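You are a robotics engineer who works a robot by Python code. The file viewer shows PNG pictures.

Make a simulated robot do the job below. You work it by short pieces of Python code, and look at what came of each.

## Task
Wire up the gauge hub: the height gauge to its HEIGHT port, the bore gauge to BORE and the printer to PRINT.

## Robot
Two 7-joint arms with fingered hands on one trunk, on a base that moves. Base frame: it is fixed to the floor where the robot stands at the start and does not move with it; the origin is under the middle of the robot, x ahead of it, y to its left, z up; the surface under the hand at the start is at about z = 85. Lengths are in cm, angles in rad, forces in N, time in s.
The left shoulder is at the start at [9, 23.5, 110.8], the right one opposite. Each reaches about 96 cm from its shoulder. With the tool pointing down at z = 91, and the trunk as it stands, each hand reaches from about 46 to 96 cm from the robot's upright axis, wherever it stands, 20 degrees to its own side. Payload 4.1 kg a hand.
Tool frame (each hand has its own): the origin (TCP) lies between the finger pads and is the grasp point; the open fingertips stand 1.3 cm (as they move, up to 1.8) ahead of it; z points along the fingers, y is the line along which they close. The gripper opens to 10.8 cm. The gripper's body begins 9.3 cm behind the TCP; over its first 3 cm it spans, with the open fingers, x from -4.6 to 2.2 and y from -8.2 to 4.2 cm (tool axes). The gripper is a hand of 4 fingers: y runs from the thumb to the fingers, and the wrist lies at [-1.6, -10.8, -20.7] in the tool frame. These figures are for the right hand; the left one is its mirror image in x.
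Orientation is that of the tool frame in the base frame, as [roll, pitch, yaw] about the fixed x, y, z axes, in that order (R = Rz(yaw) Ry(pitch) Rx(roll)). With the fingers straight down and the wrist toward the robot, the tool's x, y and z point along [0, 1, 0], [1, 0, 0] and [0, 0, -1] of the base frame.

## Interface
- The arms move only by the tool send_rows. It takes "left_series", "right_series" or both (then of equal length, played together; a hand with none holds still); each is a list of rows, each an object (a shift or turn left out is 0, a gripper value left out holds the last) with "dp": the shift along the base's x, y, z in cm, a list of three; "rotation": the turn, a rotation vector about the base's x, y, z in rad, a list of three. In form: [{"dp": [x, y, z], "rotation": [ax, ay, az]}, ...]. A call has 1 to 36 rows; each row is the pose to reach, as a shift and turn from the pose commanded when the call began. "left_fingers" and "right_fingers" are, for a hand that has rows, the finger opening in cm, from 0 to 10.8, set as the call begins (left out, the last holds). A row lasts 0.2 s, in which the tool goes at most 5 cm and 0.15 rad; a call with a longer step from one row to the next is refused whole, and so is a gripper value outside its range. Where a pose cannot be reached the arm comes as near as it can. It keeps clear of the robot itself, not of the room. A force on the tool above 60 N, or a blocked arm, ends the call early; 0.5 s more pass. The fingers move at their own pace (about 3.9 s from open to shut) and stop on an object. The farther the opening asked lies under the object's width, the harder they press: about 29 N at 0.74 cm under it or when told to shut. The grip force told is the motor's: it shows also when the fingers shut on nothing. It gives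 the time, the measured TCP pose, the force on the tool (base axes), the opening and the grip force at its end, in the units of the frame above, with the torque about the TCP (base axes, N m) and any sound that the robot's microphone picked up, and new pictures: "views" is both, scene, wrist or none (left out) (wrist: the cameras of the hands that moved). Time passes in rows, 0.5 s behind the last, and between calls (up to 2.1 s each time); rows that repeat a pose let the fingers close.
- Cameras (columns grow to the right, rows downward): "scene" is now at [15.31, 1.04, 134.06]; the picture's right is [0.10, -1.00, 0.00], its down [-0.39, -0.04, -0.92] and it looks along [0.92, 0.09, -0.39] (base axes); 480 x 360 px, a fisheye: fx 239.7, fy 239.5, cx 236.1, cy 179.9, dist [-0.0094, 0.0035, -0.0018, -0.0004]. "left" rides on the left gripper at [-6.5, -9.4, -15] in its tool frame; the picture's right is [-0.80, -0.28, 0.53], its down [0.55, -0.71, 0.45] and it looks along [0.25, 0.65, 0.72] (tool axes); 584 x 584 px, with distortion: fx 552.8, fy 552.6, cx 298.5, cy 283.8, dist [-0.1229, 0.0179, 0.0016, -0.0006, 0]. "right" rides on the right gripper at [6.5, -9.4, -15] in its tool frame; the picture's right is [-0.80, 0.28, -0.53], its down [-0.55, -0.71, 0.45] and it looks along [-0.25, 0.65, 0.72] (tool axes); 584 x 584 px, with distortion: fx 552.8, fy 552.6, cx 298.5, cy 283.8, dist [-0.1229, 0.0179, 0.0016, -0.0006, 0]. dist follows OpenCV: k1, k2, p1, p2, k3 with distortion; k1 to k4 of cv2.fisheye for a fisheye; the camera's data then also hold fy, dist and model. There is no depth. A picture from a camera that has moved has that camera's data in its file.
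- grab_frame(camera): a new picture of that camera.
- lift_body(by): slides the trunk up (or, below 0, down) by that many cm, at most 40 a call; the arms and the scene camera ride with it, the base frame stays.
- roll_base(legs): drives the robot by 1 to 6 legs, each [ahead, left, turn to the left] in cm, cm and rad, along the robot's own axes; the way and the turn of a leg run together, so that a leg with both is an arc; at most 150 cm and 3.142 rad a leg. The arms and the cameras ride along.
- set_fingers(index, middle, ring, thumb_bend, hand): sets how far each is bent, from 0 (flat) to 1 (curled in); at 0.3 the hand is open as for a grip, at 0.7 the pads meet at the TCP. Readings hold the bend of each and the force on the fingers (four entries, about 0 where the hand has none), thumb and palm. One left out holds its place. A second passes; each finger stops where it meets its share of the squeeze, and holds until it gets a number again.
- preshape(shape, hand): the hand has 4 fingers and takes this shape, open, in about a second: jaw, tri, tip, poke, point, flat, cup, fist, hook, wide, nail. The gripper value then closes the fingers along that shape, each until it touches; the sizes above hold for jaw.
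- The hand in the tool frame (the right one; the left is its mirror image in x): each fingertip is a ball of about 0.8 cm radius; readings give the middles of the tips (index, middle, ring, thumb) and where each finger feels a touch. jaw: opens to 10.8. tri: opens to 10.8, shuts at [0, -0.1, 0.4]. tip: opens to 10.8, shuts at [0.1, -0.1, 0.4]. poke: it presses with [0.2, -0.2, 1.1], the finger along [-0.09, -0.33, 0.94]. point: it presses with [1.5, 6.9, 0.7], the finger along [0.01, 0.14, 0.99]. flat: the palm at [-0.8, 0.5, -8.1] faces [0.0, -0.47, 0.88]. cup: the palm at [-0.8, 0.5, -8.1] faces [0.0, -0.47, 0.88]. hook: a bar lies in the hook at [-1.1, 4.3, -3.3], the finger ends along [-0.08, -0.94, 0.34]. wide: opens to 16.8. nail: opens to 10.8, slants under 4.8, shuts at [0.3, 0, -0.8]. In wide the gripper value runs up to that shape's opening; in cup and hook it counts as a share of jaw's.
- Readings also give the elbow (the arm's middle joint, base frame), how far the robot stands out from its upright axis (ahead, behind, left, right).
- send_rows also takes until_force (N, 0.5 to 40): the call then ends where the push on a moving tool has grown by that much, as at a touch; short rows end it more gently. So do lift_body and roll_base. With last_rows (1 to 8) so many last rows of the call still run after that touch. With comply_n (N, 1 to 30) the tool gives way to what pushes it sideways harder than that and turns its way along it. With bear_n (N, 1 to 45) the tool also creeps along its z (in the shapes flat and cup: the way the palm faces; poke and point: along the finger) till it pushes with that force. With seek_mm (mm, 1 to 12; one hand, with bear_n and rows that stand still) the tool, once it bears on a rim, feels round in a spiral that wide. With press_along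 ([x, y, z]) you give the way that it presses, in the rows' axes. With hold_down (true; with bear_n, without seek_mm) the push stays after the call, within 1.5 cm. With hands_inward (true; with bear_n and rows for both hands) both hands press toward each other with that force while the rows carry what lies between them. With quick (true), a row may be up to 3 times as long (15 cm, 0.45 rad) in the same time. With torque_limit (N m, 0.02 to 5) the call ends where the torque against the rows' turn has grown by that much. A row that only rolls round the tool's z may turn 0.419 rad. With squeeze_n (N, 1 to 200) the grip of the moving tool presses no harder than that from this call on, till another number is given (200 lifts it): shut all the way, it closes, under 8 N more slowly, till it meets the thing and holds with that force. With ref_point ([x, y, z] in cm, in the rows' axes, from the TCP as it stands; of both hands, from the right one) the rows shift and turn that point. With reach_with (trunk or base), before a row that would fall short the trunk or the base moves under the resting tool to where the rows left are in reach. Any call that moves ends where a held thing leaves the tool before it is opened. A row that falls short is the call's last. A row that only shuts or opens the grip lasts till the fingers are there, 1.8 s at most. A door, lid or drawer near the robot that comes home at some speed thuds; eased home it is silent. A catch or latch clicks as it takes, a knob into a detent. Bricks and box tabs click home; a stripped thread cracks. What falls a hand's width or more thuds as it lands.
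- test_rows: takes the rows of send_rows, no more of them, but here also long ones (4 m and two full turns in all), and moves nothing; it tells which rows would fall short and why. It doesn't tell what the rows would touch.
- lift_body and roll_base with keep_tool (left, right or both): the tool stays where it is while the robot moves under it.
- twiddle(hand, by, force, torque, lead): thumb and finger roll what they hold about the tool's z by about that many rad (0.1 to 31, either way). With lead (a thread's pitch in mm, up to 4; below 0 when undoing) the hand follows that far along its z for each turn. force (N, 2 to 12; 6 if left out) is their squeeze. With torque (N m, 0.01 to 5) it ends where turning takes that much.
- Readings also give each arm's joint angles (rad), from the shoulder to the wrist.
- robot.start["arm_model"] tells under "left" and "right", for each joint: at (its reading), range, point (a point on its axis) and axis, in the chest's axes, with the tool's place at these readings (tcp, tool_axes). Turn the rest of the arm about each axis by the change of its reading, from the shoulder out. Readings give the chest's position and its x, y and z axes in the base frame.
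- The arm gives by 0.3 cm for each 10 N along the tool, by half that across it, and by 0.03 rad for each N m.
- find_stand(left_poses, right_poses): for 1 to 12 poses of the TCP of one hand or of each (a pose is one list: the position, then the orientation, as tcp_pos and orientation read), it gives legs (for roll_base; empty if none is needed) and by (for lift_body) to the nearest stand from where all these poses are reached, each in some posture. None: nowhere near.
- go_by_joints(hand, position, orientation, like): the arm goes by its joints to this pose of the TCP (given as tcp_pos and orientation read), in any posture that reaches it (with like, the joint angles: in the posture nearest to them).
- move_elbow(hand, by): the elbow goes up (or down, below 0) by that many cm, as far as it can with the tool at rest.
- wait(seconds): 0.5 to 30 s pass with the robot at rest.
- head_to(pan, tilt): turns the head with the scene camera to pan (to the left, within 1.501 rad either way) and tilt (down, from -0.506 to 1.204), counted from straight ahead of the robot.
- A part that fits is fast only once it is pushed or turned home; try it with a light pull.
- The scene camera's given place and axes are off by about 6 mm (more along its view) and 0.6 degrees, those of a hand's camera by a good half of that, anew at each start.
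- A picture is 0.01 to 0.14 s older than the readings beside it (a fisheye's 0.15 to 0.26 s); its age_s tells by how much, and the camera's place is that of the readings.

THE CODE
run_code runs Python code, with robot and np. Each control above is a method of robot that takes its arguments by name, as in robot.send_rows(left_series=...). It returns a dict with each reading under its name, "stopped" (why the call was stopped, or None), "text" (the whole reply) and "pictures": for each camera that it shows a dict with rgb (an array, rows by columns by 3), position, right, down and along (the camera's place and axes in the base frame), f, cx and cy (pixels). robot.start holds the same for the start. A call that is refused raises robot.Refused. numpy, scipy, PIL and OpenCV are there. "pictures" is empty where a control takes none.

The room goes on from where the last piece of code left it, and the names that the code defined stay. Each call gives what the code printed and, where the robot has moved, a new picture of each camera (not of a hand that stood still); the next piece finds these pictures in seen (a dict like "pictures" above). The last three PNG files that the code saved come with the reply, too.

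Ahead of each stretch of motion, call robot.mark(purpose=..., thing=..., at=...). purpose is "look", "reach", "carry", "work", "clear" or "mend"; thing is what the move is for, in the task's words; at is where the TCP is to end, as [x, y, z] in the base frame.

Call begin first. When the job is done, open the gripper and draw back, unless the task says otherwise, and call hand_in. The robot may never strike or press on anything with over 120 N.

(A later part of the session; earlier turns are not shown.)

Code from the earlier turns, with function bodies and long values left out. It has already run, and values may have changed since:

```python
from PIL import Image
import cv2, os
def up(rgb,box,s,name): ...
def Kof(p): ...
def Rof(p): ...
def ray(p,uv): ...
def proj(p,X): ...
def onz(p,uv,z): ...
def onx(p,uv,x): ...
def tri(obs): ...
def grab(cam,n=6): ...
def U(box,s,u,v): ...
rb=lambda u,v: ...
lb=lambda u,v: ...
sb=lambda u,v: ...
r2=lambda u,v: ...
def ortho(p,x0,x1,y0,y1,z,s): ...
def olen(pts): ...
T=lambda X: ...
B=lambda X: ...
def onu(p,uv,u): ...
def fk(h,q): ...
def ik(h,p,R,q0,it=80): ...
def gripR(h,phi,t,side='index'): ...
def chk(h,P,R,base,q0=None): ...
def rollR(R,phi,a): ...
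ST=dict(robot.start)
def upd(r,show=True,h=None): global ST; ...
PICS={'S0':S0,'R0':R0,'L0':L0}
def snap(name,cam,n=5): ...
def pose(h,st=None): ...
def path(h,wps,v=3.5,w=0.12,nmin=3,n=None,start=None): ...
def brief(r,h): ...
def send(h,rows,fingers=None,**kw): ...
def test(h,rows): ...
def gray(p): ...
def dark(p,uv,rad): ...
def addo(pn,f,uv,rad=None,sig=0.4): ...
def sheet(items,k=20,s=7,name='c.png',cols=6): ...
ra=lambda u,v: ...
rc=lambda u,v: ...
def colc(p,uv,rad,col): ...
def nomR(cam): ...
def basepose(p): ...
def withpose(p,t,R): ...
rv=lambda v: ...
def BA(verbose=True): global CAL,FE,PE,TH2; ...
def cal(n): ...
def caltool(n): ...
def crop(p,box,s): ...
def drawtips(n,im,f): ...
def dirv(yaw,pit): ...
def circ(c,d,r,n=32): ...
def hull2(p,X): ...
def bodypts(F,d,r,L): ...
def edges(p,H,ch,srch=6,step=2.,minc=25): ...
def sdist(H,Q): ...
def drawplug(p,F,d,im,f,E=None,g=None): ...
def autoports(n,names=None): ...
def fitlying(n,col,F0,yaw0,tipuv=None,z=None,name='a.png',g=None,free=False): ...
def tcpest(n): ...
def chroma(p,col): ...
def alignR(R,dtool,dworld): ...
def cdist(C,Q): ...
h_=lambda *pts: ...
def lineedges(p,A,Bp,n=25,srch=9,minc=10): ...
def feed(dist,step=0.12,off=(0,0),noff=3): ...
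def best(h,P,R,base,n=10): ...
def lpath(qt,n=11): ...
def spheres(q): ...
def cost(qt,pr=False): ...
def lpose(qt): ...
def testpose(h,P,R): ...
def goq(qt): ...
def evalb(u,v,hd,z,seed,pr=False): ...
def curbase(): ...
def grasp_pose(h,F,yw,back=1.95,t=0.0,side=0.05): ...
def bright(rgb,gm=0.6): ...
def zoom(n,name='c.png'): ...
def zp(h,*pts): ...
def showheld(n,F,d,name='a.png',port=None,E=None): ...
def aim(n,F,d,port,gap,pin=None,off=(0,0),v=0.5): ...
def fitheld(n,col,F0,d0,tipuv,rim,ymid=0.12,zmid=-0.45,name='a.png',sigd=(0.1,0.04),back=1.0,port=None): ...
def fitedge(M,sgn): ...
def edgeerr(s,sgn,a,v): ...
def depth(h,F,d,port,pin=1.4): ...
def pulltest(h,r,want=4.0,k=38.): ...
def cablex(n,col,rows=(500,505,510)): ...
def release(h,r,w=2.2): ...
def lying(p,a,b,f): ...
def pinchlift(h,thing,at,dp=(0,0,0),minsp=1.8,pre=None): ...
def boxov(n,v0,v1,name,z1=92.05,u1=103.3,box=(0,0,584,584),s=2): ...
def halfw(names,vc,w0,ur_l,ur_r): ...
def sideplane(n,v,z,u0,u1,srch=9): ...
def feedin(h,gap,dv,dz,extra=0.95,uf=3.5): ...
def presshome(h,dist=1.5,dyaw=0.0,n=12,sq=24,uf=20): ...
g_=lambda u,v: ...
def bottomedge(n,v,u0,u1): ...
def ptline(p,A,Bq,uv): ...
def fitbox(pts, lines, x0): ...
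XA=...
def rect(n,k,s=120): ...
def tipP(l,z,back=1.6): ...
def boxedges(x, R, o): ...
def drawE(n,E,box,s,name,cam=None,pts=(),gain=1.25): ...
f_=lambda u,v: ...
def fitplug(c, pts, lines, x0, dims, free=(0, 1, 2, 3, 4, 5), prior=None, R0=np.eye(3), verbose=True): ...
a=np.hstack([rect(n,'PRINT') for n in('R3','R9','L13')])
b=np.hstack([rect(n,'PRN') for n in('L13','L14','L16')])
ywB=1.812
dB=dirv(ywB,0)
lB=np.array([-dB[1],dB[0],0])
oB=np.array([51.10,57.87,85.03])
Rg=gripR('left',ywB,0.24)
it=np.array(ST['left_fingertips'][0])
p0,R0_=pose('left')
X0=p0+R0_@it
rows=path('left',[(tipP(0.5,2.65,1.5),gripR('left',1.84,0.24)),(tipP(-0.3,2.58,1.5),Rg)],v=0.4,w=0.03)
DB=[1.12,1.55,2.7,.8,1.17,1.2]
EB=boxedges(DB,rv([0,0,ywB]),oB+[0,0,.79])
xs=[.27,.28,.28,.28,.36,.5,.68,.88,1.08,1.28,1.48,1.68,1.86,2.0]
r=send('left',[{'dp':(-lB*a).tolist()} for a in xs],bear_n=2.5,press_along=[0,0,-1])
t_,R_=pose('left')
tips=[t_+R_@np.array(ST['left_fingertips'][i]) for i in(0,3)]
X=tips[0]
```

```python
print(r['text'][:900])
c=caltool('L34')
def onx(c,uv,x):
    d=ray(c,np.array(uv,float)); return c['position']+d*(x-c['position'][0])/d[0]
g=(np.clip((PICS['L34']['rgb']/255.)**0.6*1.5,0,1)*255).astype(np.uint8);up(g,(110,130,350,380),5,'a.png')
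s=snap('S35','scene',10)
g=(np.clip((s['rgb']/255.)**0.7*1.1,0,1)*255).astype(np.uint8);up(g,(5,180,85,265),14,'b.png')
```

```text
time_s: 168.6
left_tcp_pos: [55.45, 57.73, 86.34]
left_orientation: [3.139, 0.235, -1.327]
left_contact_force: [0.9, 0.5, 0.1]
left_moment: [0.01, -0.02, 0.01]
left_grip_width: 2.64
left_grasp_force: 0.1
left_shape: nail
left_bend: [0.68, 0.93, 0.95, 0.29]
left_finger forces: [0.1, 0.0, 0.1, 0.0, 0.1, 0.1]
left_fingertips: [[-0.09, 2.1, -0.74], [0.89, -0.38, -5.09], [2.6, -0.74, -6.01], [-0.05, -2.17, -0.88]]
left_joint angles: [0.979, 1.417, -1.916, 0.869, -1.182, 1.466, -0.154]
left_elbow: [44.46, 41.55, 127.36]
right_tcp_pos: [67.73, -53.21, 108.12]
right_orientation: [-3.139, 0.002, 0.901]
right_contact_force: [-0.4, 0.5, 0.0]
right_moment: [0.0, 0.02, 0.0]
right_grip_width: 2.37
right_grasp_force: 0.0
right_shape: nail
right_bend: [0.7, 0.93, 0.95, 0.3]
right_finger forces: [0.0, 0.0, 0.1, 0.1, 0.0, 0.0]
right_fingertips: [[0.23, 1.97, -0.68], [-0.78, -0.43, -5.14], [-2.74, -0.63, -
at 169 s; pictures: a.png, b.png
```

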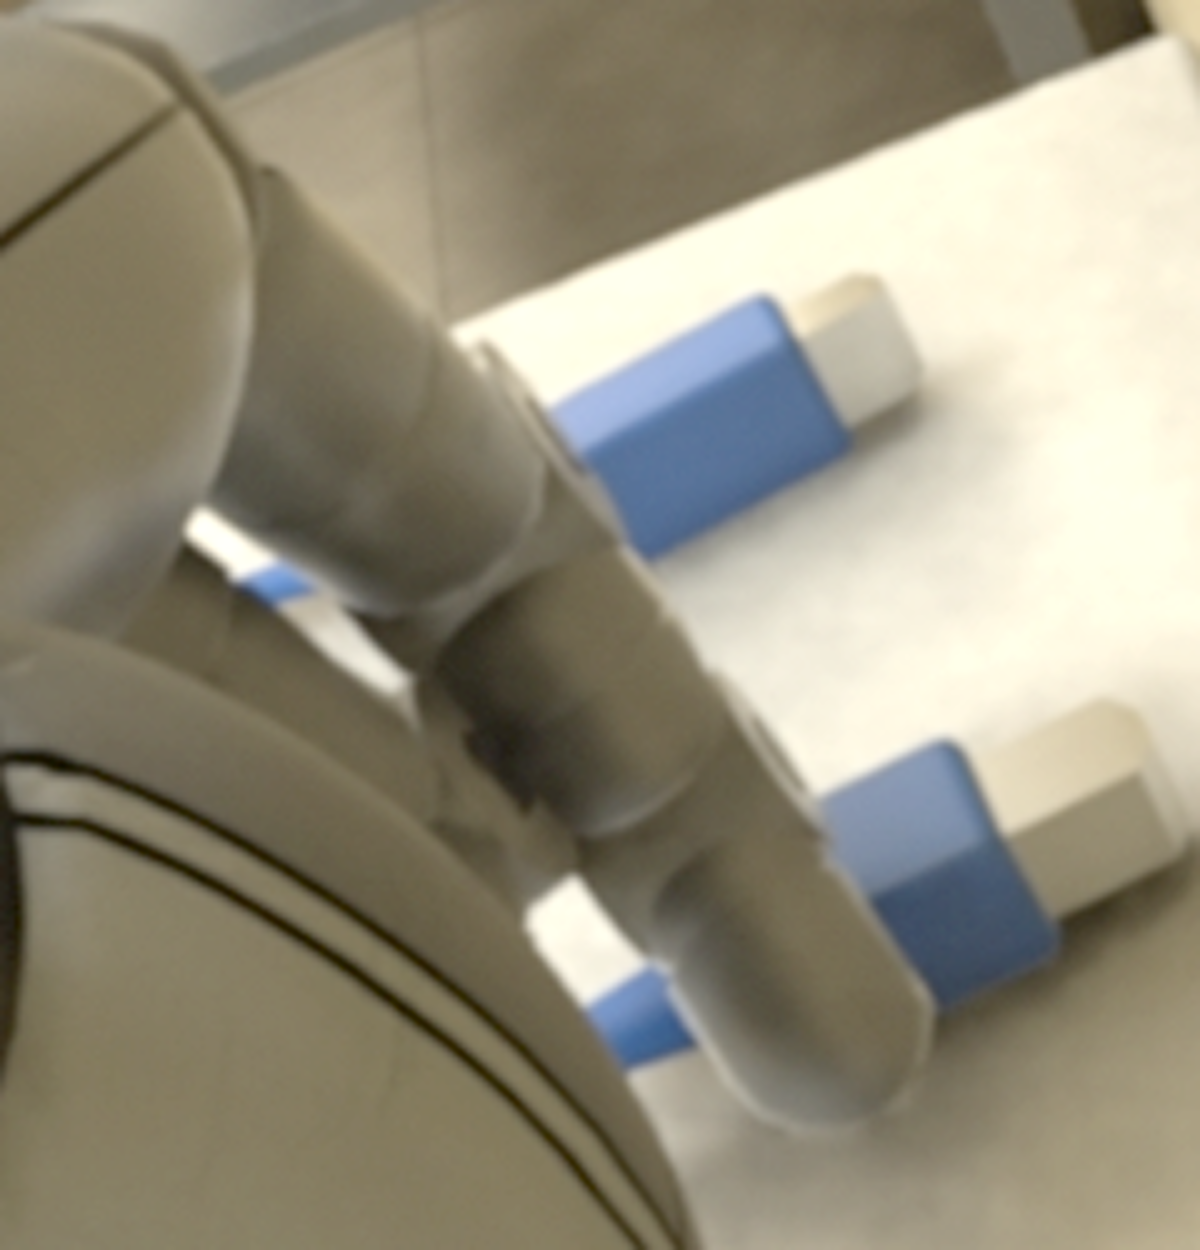

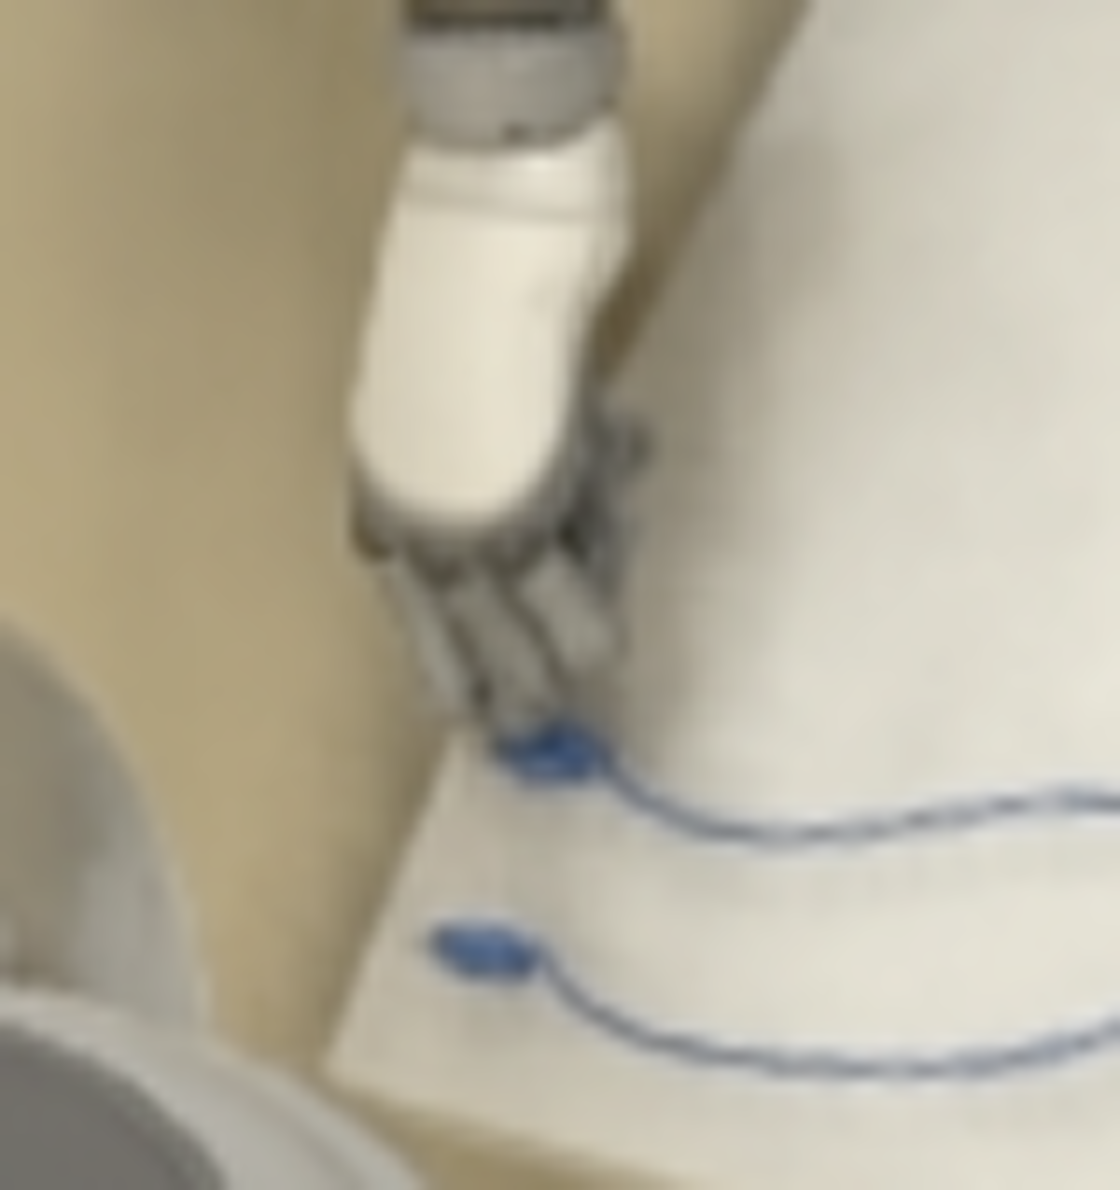

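```python
oB=oB-lB*0.07+dB*0.15
it=np.array(ST['left_fingertips'][0]);p0,R0_=pose('left');X0=p0+R0_@it
W=lambda l,z,b=1.45: oB-dB*b+lB*l+np.array([0,0,z])
rows=[{'dp':(W(l,z)-X0).round(4).tolist()} for l,z in [(-1.9,2.25),(-1.5,2.55),(-1.0,2.7),(-.5,2.7),(-.22,2.6),(-.18,2.48),(-.18,2.38),(-.18,2.3),(-.18,2.22),(-.18,2.14),(-.18,2.06),(-.18,1.98),(-.18,1.9)]]
r=send('left',rows,until_force=2.2)
p=snap('L35','left',5)
t_,R_=pose('left');tips=[t_+R_@np.array(ST['left_fingertips'][i]) for i in(0,3)]
X=tips[0];print((X-oB)@dB,(X-oB)@lB,X[2]-85.03, r.get('left_touch'))
EB=boxedges(DB,rv([0,0,ywB]),oB+[0,0,.79])
drawE('L35',EB,(195,255,415,475),5,'b.png',pts=tips)
```

```text
t 171.1 stopped: stopped in row 10 (left hand): the force on the tool changed by as much as was asked; the commanded pose now lies on the row's line, as far along as the tool got | pos [53.78 57.22 86.74] T [60.54 50.01 86.74] F [0.9, 0.9, 0.5] M [0.01, 0.04, -0.01] w 2.71 gf 0.0
  ff [0.7, 0.1, 0.0, 0.0, 0.0, 0.0] bend [0.69, 0.93, 0.95, 0.29] tips [[-0.21, 2.15, -0.8], [0.89, -0.38, -5.09], [2.6, -0.74, -6.01], [-0.05, -2.17, -0.88]] 
  q [0.981, 1.471, -1.916, 0.965, -1.201, 1.44, -0.115] elbowT [ 47.9  36.7 128.2]
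   left_touch : [[0.41, 1.73, -0.01], None, None, None]
   left joints allow a turn about the tool's z of : [2.618, -2.443]
   stopped in row 10 (left hand) : the force on the tool changed by as much as was asked; the commanded pose now lies on the row's line, as far along as the tool got
-1.4111040671109534 -0.2291980769494045 2.5423431137988644 [[0.41, 1.73, -0.01], None, None, None]
at 171 s; pictures: scene, left, b.png
```

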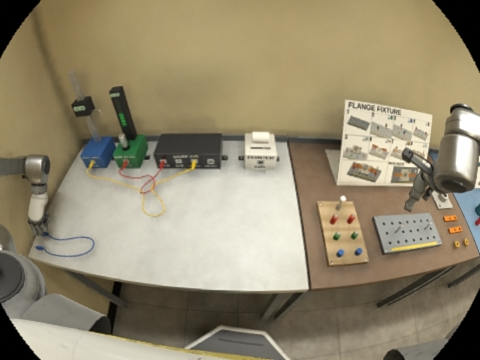

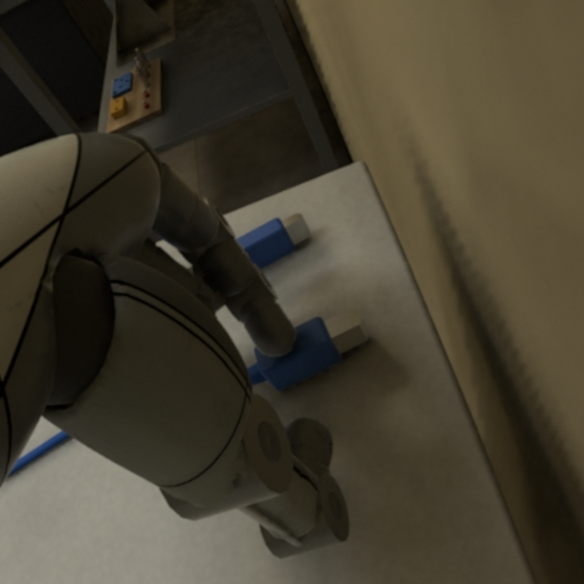

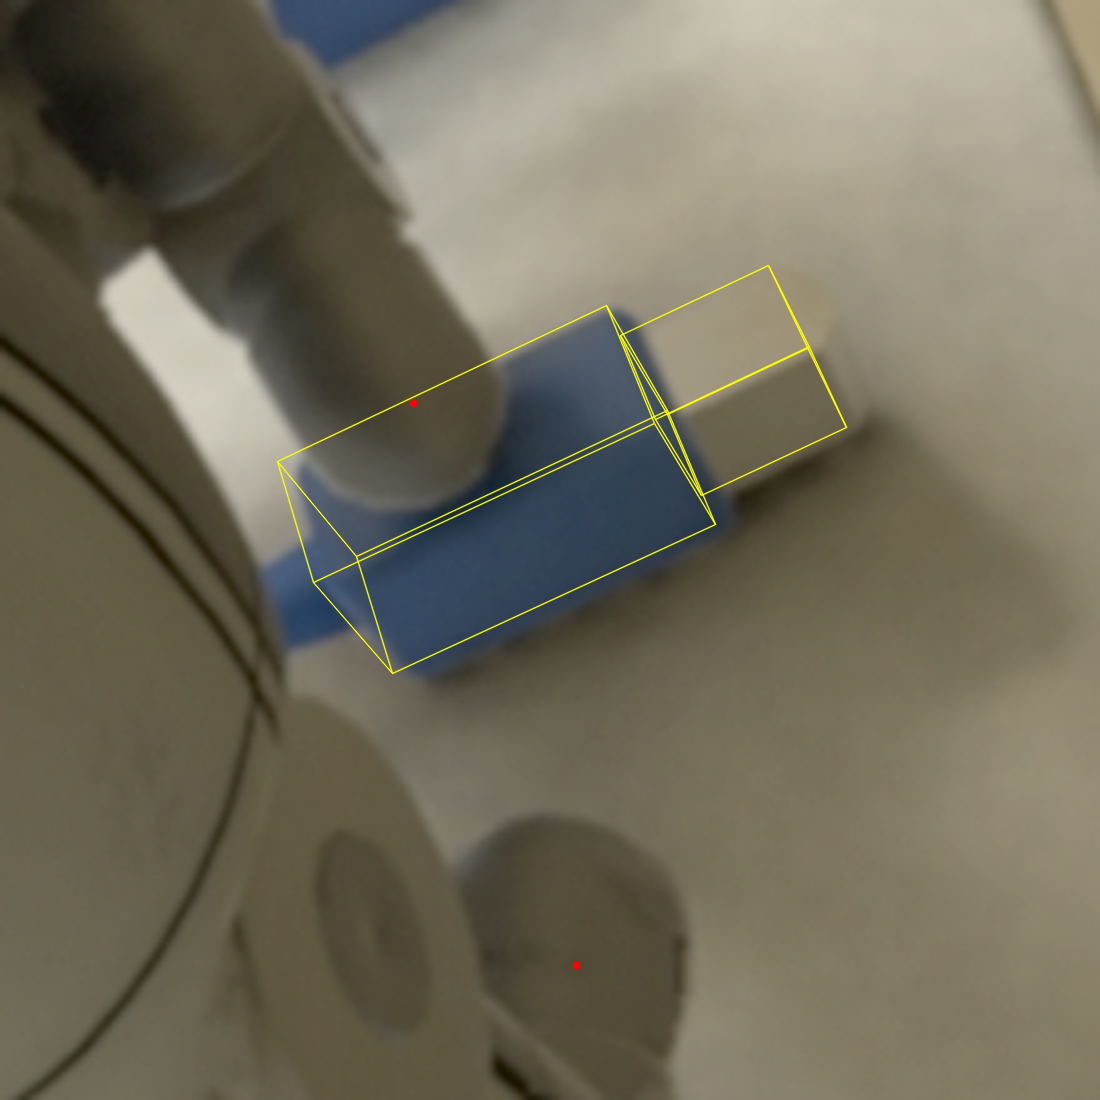

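```python
oB=oB-lB*0.06+dB*0.08
tw=t_+R_@np.array(r['left_touch'][0]);print('nail l,z',(tw-oB)@lB,tw[2]-85.03)
rows=[{'dp':(lB*a+np.array([0,0,z])).round(4).tolist()} for a,z in [(0.03,.18),(.25,.25),(.44,.16),(.44,.04),(.44,-.05),(.44,-.13),(.44,-.21),(.44,-.29),(.44,-.37)]]
r=send('left',rows,until_force=2.2)
t_,R_=pose('left');NAIL=np.array([.62,-.42,.79])
tw=t_+R_@(np.array(ST['left_fingertips'][0])+NAIL);ln=(tw-oB)@lB;print('nail l,z',ln,tw[2]-85.03)
p=snap('L36','left',3)
if r['stopped'] and -0.42<ln<-0.02:
    pr=[(0,-.08),(0.03,-.13),(.15,-.13),(.32,-.12),(.52,-.12),(.72,-.13),(.92,-.18),(1.12,-.24),(1.32,-.3),(1.52,-.36),(1.7,-.4),(1.82,-.42)]
    r=send('left',[{'dp':(-lB*a+np.array([0,0,z])).round(4).tolist()} for a,z in pr],until_force=14)
    p=snap('L37','left',5)
    t_,R_=pose('left');tips=[t_+R_@np.array(ST['left_fingertips'][i]) for i in(0,3)]
    X=tips[0];print((X-oB)@dB,(X-oB)@lB,X[2]-85.03)
    EB=boxedges(DB,rv([0,0,ywB]),oB+[0,0,.79])
    drawE('L37',EB,(195,255,415,475),5,'b.png',pts=tips)
```

```text
nail l,z -0.5882303955739219 1.6282194284087979
t 173.3 stopped: stopped in row 9 (left hand): the force on the tool changed by as much as was asked; the commanded pose now lies on the row's line, as far along as the tool got | pos [53.48 57.01 86.78] T [60.22 49.84 86.78] F [0.1, -0.2, 1.8] M [-0.02, 0.01, -0.01] w 2.68 gf 0.1
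  ff [2.1, 0.0, 0.0, 0.0, 0.1, 0.0] bend [0.69, 0.93, 0.95, 0.29] tips [[-0.21, 2.15, -0.8], [0.89, -0.38, -5.09], [2.6, -0.74, -6.01], [-0.05, -2.17, -0.88]] 
  q [0.977, 1.48, -1.915, 0.979, -1.204, 1.435, -0.11] elbowT [ 47.9  36.8 128.6]
   left_touch : [[0.33, 1.72, -0.05], None, None, None]
   left joints allow a turn about the tool's z of : [2.618, -2.443]
   stopped in row 9 (left hand) : the force on the tool changed by as much as was asked; the commanded pose now lies on the row's line, as far along as the tool got
nail l,z -0.24675200731460903 1.668219428408804
t 176.1 stopped: None | pos [55.05 57.42 86.56] T [61.83 50.05 86.56] F [0.9, 0.7, 6.9] M [-0.07, 0.17, 0.01] w 2.69 gf 0.0
  ff [6.7, 0.1, 0.0, 0.1, 0.0, 0.1] bend [0.69, 0.93, 0.95, 0.29] tips [[-0.05, 1.99, -0.84], [0.89, -0.38, -5.09], [2.6, -0.74, -6.01], [-0.05, -2.17, -0.88]] 
  q [0.976, 1.426, -1.908, 0.887, -1.192, 1.468, -0.147] elbowT [ 49.4  36.  127.3]
   left_touch : [[0.41, 2.63, -0.29], None, None, None]
   left joints allow a turn about the tool's z of : [4.014, -2.443]
-1.7655302982409973 -1.6174135066475612 2.379007982517095
at 176 s; pictures: scene, left, b.png
```

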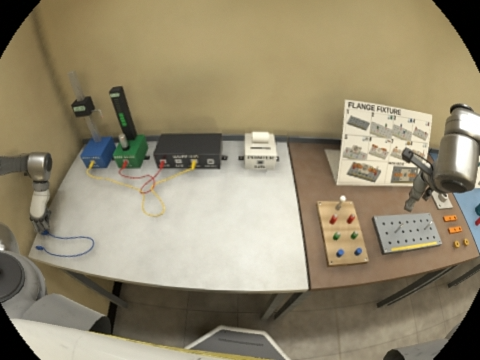

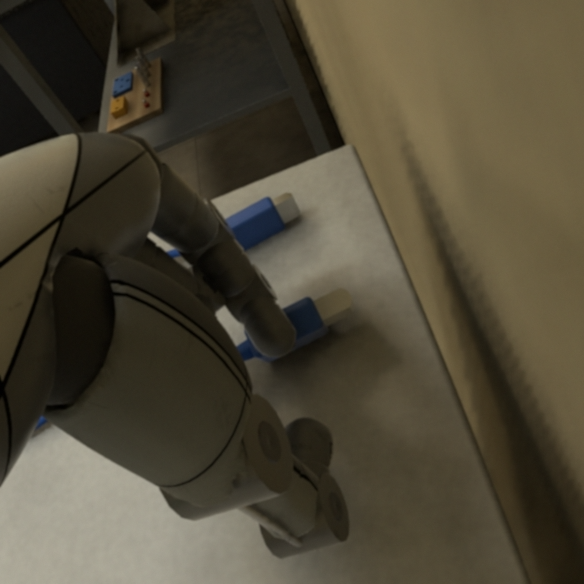

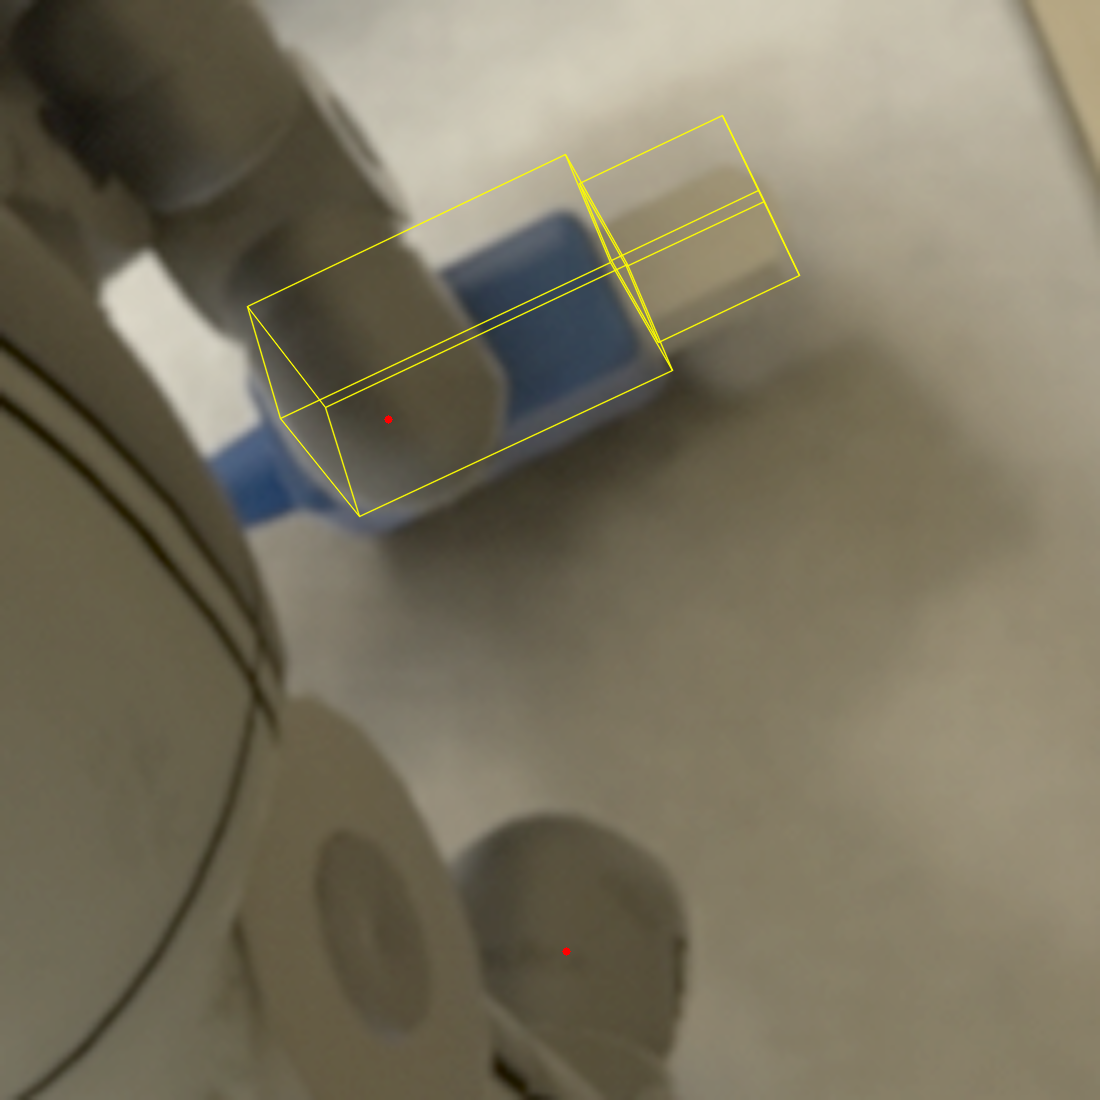

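```python
pr=[(.15,0),(.35,0),(.57,-.02),(.8,-.04),(1.0,-.02),(1.15,.2),(1.1,.55),(.7,.8),(0,.85),(-.8,.85),(-1.5,.8),(-1.95,.65),(-2.1,.5)]
r=send('left',[{'dp':(-lB*a+np.array([0,0,z])).round(4).tolist()} for a,z in pr])
p=snap('L38','left',6)
t_,R_=pose('left');tips=[t_+R_@np.array(ST['left_fingertips'][i]) for i in(0,3)]
X=tips[0];print((X-oB)@dB,(X-oB)@lB,X[2]-85.03)
box=(240,320,400,450)
g=(np.clip((p['rgb']/255.)**0.8*1.9,0,1)*255).astype(np.uint8);up(g,box,8,'a.png')
```

```text
t 179.2 stopped: None | pos [53.12 57.07 86.66] T [59.87 49.94 86.66] F [0.0, -0.2, 2.0] M [0.01, -0.01, 0.02] w 2.65 gf 0.1
  ff [0.9, 0.0, 0.0, 0.0, 0.0, 0.0] bend [0.69, 0.93, 0.95, 0.29] tips [[-0.05, 1.99, -0.84], [0.89, -0.38, -5.09], [2.6, -0.74, -6.01], [-0.05, -2.17, -0.88]] 
  q [0.97, 1.487, -1.902, 0.991, -1.213, 1.435, -0.105] elbowT [ 47.3  36.9 128.7]
   left_touch : [[0.38, 1.65, -0.05], None, None, None]
   left joints allow a turn about the tool's z of : [2.618, -2.443]
-1.6431384373866549 0.3461512908888532 2.4655017842441964
at 179 s; pictures: scene, left, a.png
```

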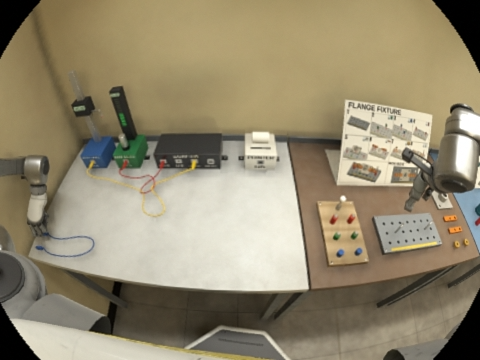

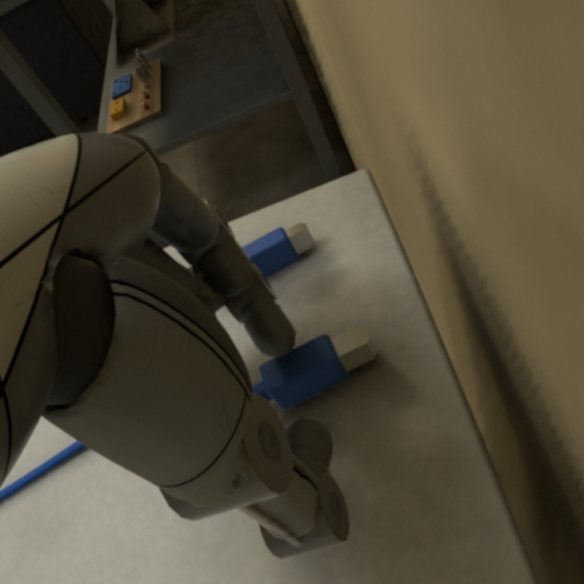

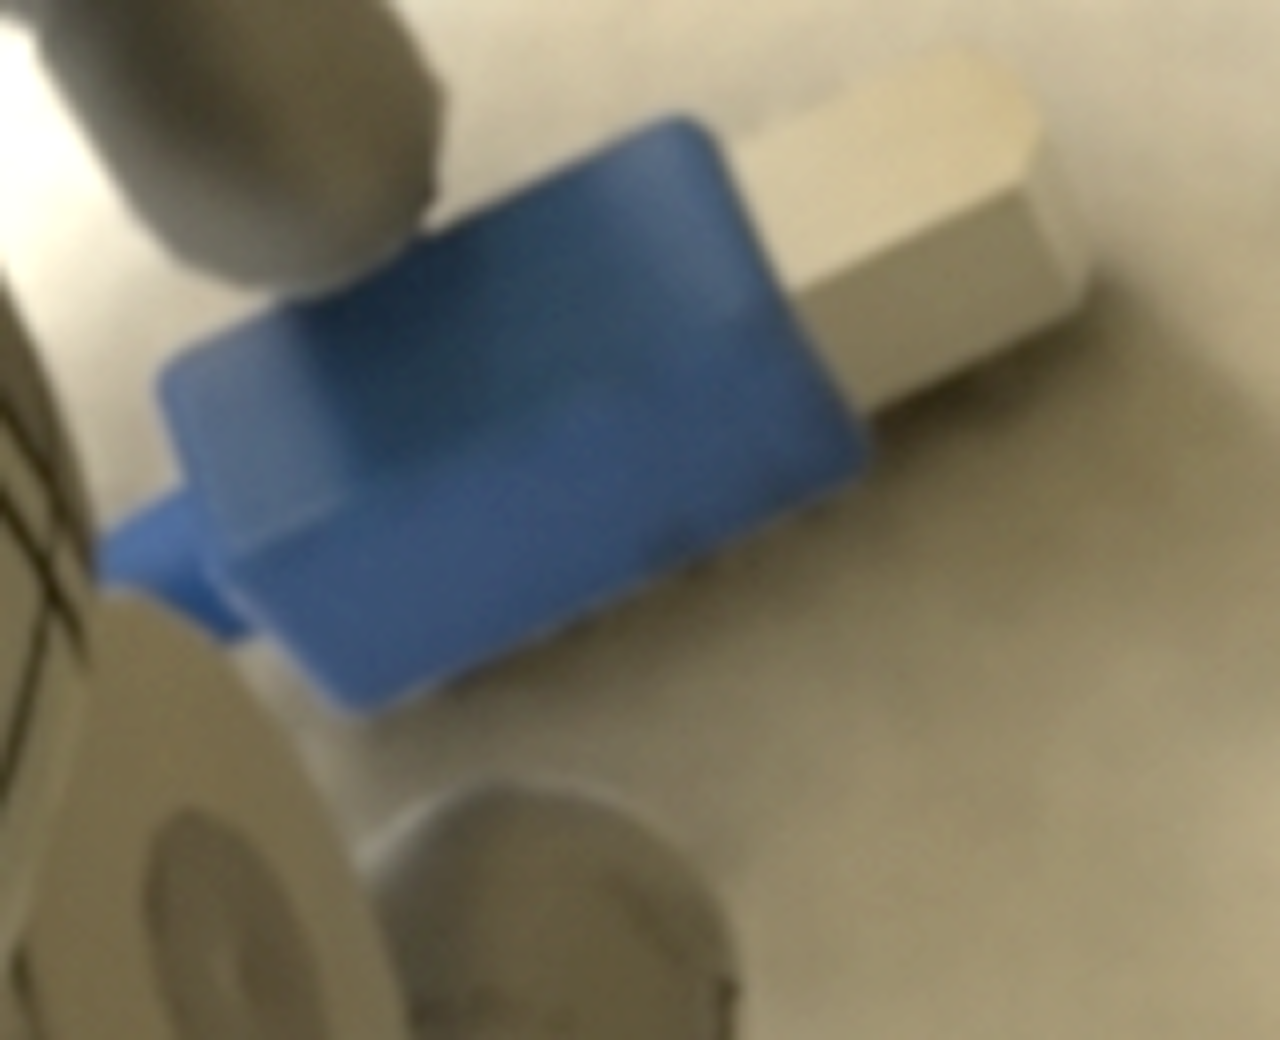

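```python
f_=lambda u,v:U(box,8,u,v)
DB=[1.12,1.6,2.7,.8,1.17,1.2]
pt=[(('s',1,-1,1),(1020,183)),(('s',1,-1,-1),(1080,302)),(('s',1,1,1),(950,42))]
ln=[(('s',-1,1),(797,292)),(('s',-1,-1),(875,412)),(('s',1,1),(735,143)),(('b',1,1),(200,337)),(('b',1,1),(640,127)),(('b',-1,-1),(420,693)),(('b',-1,-1),(830,487))]
x=fitplug(cal('L38'),pt,ln,[52,58,85.86,0,0,0],DB,free=(0,1,5),R0=rv([0,0,ywB]))
print('d,l',((x[:3]-oB)@dB).round(2),((x[:3]-oB)@lB).round(2))
ywB+=x[5];dB=dirv(ywB,0);lB=np.array([-dB[1],dB[0],0]);oB=np.array([x[0],x[1],85.03])
tw=t_+R_@np.array(r['left_touch'][0]);print('nail d,l,z',(tw-oB)@dB,(tw-oB)@lB,tw[2]-85.03)
oA=np.array([XA[0],XA[1],85.03])-dirv(XA[2],0)*1.3;print('A l',(oA-oB)@lB)
```

```text
[51.459 58.185 85.86   0.     0.     0.017] rms 0.98
d,l -0.01 -0.29
nail d,l,z -1.860522819880664 0.3337813271054428 1.595910003140986
A l 5.877736757992374
at 179 s; pictures: none, as the robot has not moved
```

```python
pr=[(0,-.06),(.06,-.1),(.2,-.1),(.4,-.1),(.6,-.12),(.8,-.17),(1.0,-.25),(1.2,-.36),(1.4,-.48),(1.65,-.56),(1.9,-.6),(2.1,-.62),(2.2,-.62)]
robot.mark(purpose='mend',thing='printer plug of the blue lead (roll it onto its wide face)',at=(t_+lB*2.2+[0,0,-.62]).round(1).tolist())
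r=send('left',[{'dp':(lB*a+np.array([0,0,z])).round(4).tolist()} for a,z in pr],until_force=14)
p=snap('L39','left',6)
t_,R_=pose('left');tips=[t_+R_@np.array(ST['left_fingertips'][i]) for i in(0,3)]
X=tips[0];print((X-oB)@dB,(X-oB)@lB,X[2]-85.03)
box=(240,320,400,450)
g=(np.clip((p['rgb']/255.)**0.8*1.9,0,1)*255).astype(np.uint8);up(g,box,8,'a.png')
```

```text
t 182.1 stopped: None | pos [50.91 56.33 86.03] T [57.59 49.49 86.03] F [0.0, -0.6, 1.2] M [0.0, -0.02, 0.01] w 2.63 gf 0.0
  ff [0.1, 0.0, 0.0, 0.0, 0.1, 0.0] bend [0.68, 0.93, 0.95, 0.29] tips [[-0.02, 2.05, -0.7], [0.89, -0.38, -5.09], [2.6, -0.74, -6.01], [-0.05, -2.17, -0.88]] 
  q [0.948, 1.525, -1.902, 1.07, -1.225, 1.391, -0.072] elbowT [ 46.5  37.6 129.5]
   left joints allow a turn about the tool's z of : [2.443, -2.443]
-1.764137435542064 3.053889505191664 1.692574999536589
at 182 s; pictures: scene, left, a.png
```

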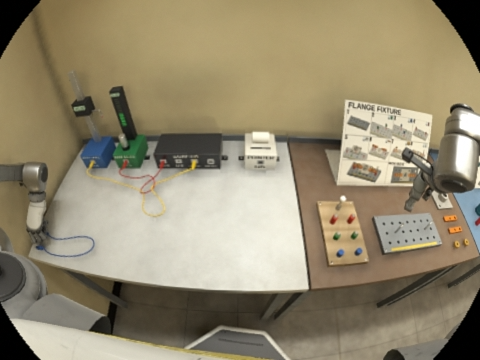

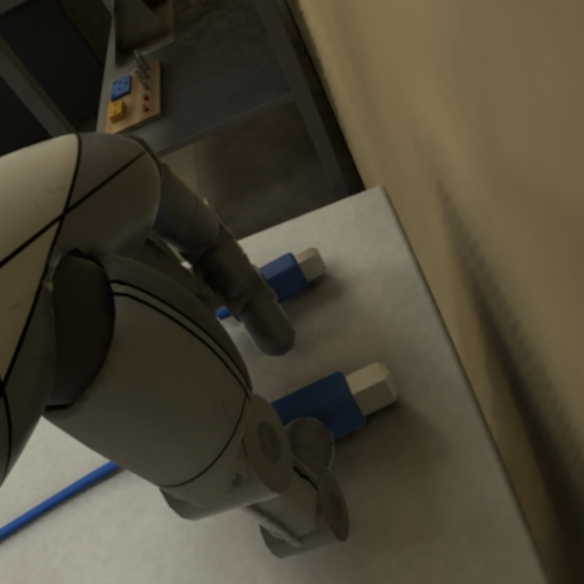

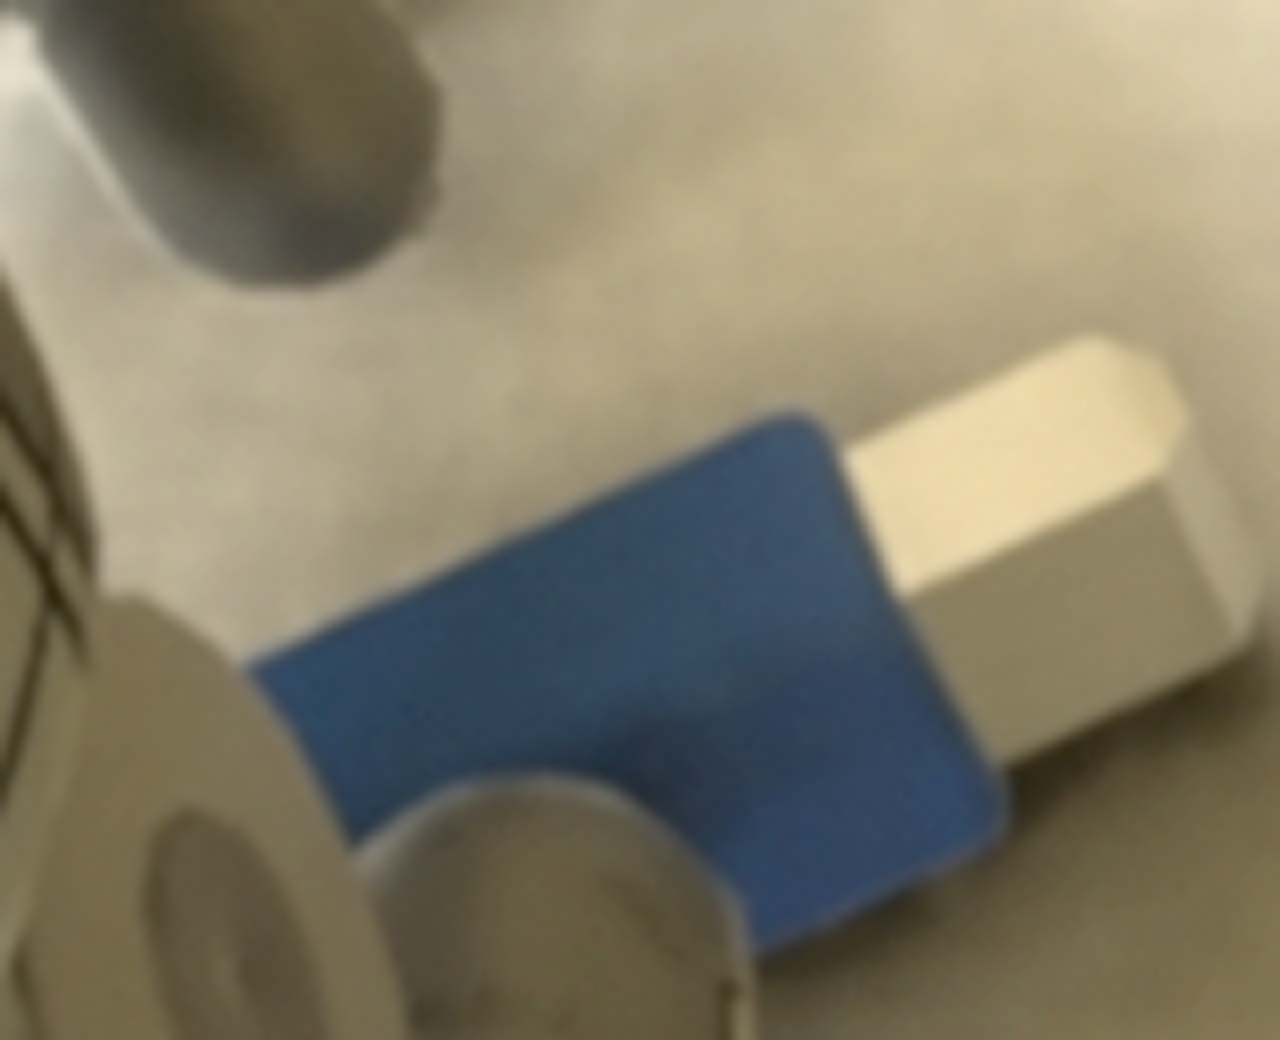

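```python
pt=[(('s',1,-1,1),(1160,473)),(('s',1,-1,-1),(1238,648)),(('s',1,1,1),(1090,330))]
ln=[(('s',-1,1),(910,597)),(('s',-1,-1),(1005,768)),(('s',1,1),(852,452)),(('b',1,1),(260,655)),(('b',1,1),(750,418)),(('b',-1,-1),(770,953)),(('b',-1,-1),(970,850))]
def ontable(dims): return lambda x:[(x[2]-85.05-(abs(np.sin(x[3]))*dims[0]+abs(np.cos(x[3]))*dims[1])/2)*20]
for r0 in (0,1.2):
    x=fitplug(cal('L39'),pt,ln,[51,58,85.86,r0,0,0],DB,free=(0,1,2,3,5),R0=rv([0,0,ywB]),prior=ontable(DB))
    print('d,l',((x[:3]-oB)@dB).round(2),((x[:3]-oB)@lB).round(2))
X=tips[1];print('thumb',(X-oB)@dB,(X-oB)@lB,X[2]-85.03)
c=caltool('L34')
for nm,uv in (('PIP',(216,212)),('DIP',(264,280)),('MCP',(160,160))):
    print(nm,[onx(c,uv,xx).round(2).tolist() for xx in (-1.0,-1.4,-1.8,-2.2)])
s=snap('S36','scene',8)
im=np.vstack([PICS[n]['rgb'][220:275,15:115] for n in('S35','S36')])
Image.fromarray(cv2.resize(im,None,fx=10,fy=10,interpolation=cv2.INTER_CUBIC)).save('a.png')
```

```text
[51.396 58.077 86.008 -0.245  0.    -0.008] rms 1.02
d,l -0.09 0.09
[51.396 58.077 86.008 -0.245  0.    -0.008] rms 1.02
d,l -0.09 0.09
thumb -1.8432341106479921 -1.1659987564202452 1.8598674844162701
PIP [[-1.0, 5.32, -3.98], [-1.4, 4.25, -4.78], [-1.8, 3.17, -5.57], [-2.2, 2.1, -6.36]]
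DIP [[-1.0, 3.27, -2.02], [-1.4, 2.35, -2.96], [-1.8, 1.43, -3.9], [-2.2, 0.5, -4.83]]
MCP [[-1.0, 5.65, -6.65], [-1.4, 4.55, -7.25], [-1.8, 3.45, -7.85], [-2.2, 2.35, -8.45]]
at 182 s; pictures: a.png
```

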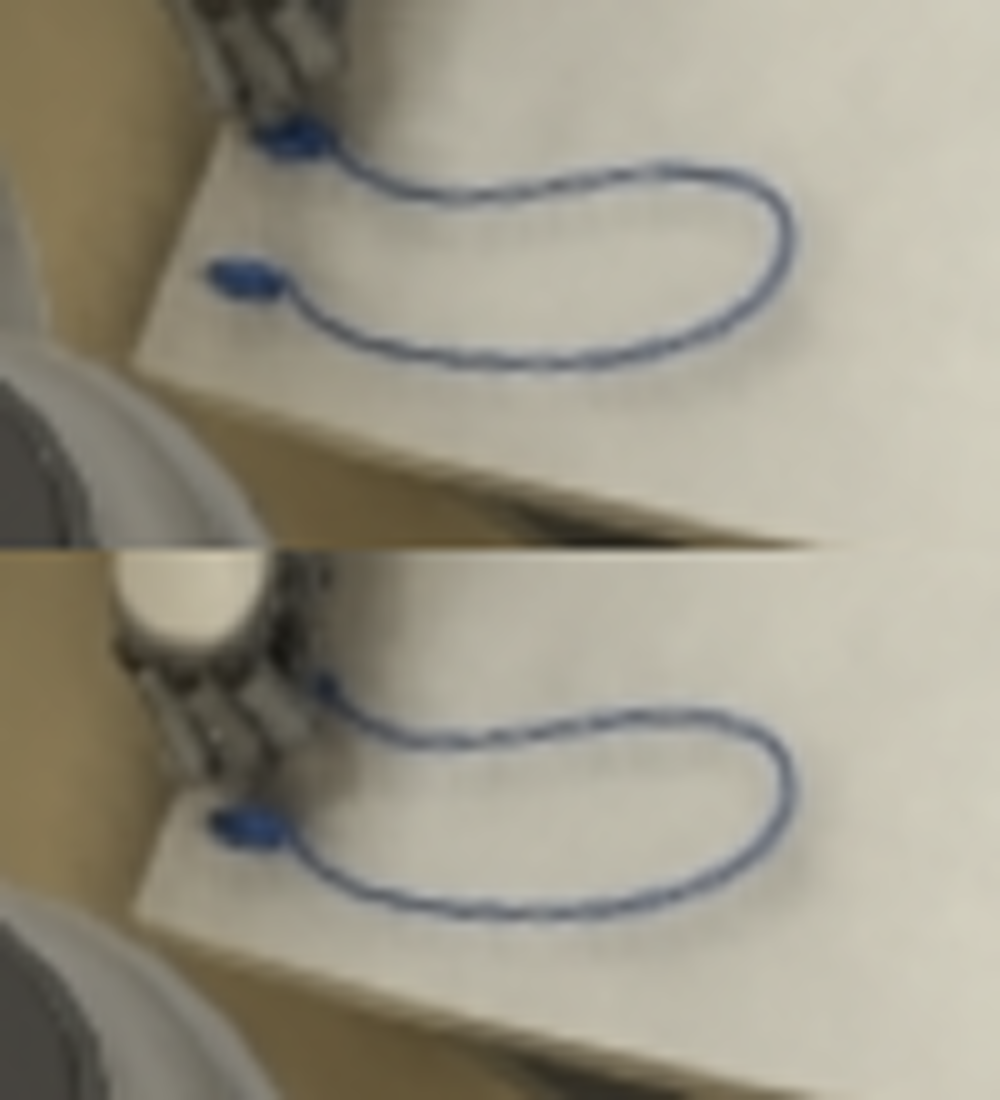

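```python
DA=[0.75,1.62,2.7,.47,1.22,.75]
ims=[]
for n in ('L30','L31','L32','L35','L36','L37','L38','L39'):
    c=cal(n);ce=proj(c,np.array([XA[0],XA[1],85.85])-dirv(XA[2],0)*.4).round().astype(int)
    bx=(ce[0]-36,ce[1]-36,ce[0]+36,ce[1]+36)
    drawE(n,boxedges(DA,rv([0,0,XA[2]]),np.array([XA[0],XA[1],85.85])),bx,5,'t.png');ims.append(np.array(Image.open('t.png')))
Image.fromarray(np.vstack([np.hstack(ims[:4]),np.hstack(ims[4:])])).save('a.png')
im=np.hstack([bright(PICS[n]['rgb'],.7)[150:584,0:420] for n in('L36','L37','L38')]);Image.fromarray(im).save('b.png')
```

```text
at 182 s; pictures: t.png, a.png, b.png
```

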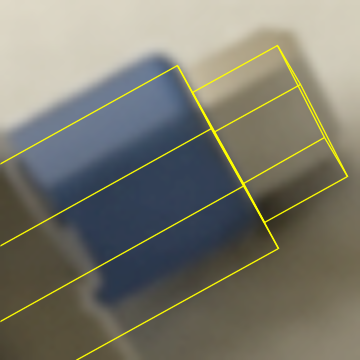

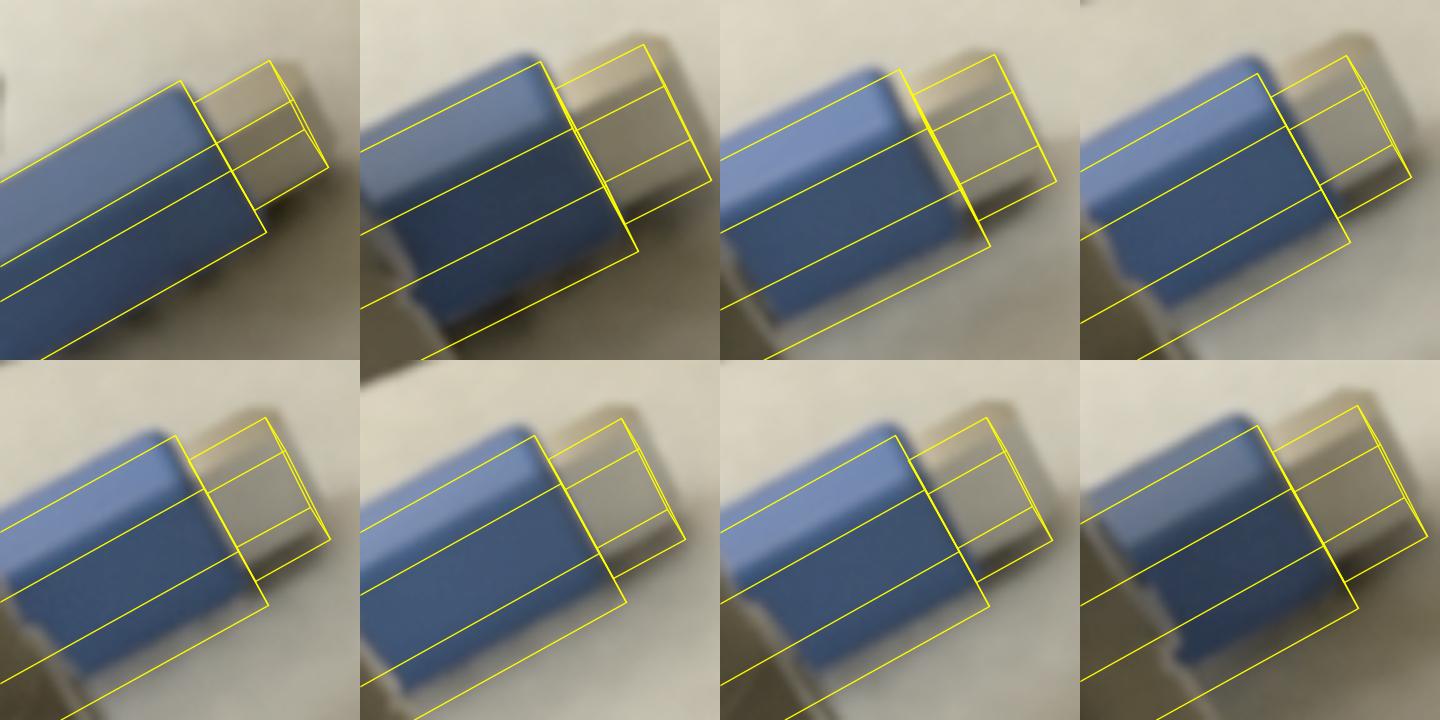

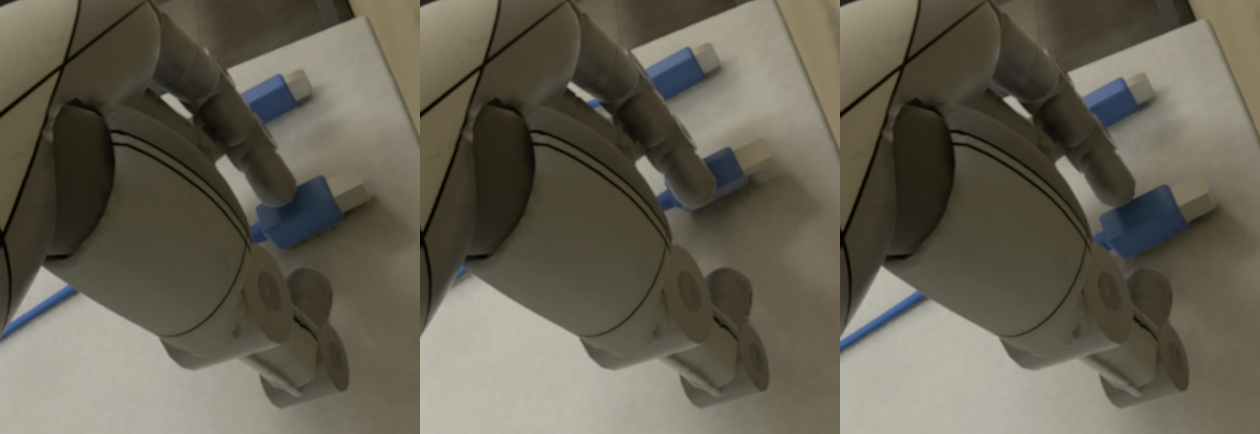

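```python
pr=[(.1,.05),(.24,.12),(.4,.2),(.56,.27),(.72,.33),(.88,.37),(1.04,.4),(1.18,.42),(1.28,.42)]
r=send('left',[{'dp':(lB*a+np.array([0,0,z])).round(4).tolist()} for a,z in pr],until_force=5)
p=snap('L40','left',6)
t_,R_=pose('left');tips=[t_+R_@np.array(ST['left_fingertips'][i]) for i in(0,3)]
for X in tips: print((X-oB)@dB,(X-oB)@lB,X[2]-85.03)
box=(240,320,400,450)
g=(np.clip((p['rgb']/255.)**0.8*1.9,0,1)*255).astype(np.uint8);up(g,box,8,'a.png')
```

```text
t 184.4 stopped: None | pos [49.59 55.92 86.43] T [56.22 49.24 86.43] F [0.5, 1.0, -0.5] M [0.01, -0.01, 0.01] w 2.64 gf 0.1
  ff [0.0, 0.0, 0.0, 0.1, 0.1, 0.0] bend [0.68, 0.93, 0.95, 0.29] tips [[-0.02, 2.05, -0.7], [0.89, -0.38, -5.09], [2.6, -0.74, -6.01], [-0.05, -2.17, -0.88]] 
  q [0.948, 1.56, -1.902, 1.126, -1.237, 1.379, -0.052] elbowT [ 45.3  38.  130.1]
   left joints allow a turn about the tool's z of : [2.443, -2.443]
-1.8273792861961657 4.434605224665936 2.0925749995365948
-1.8980360322120875 0.21456720958298633 2.259867484416276
at 184 s; pictures: scene, left, a.png
```

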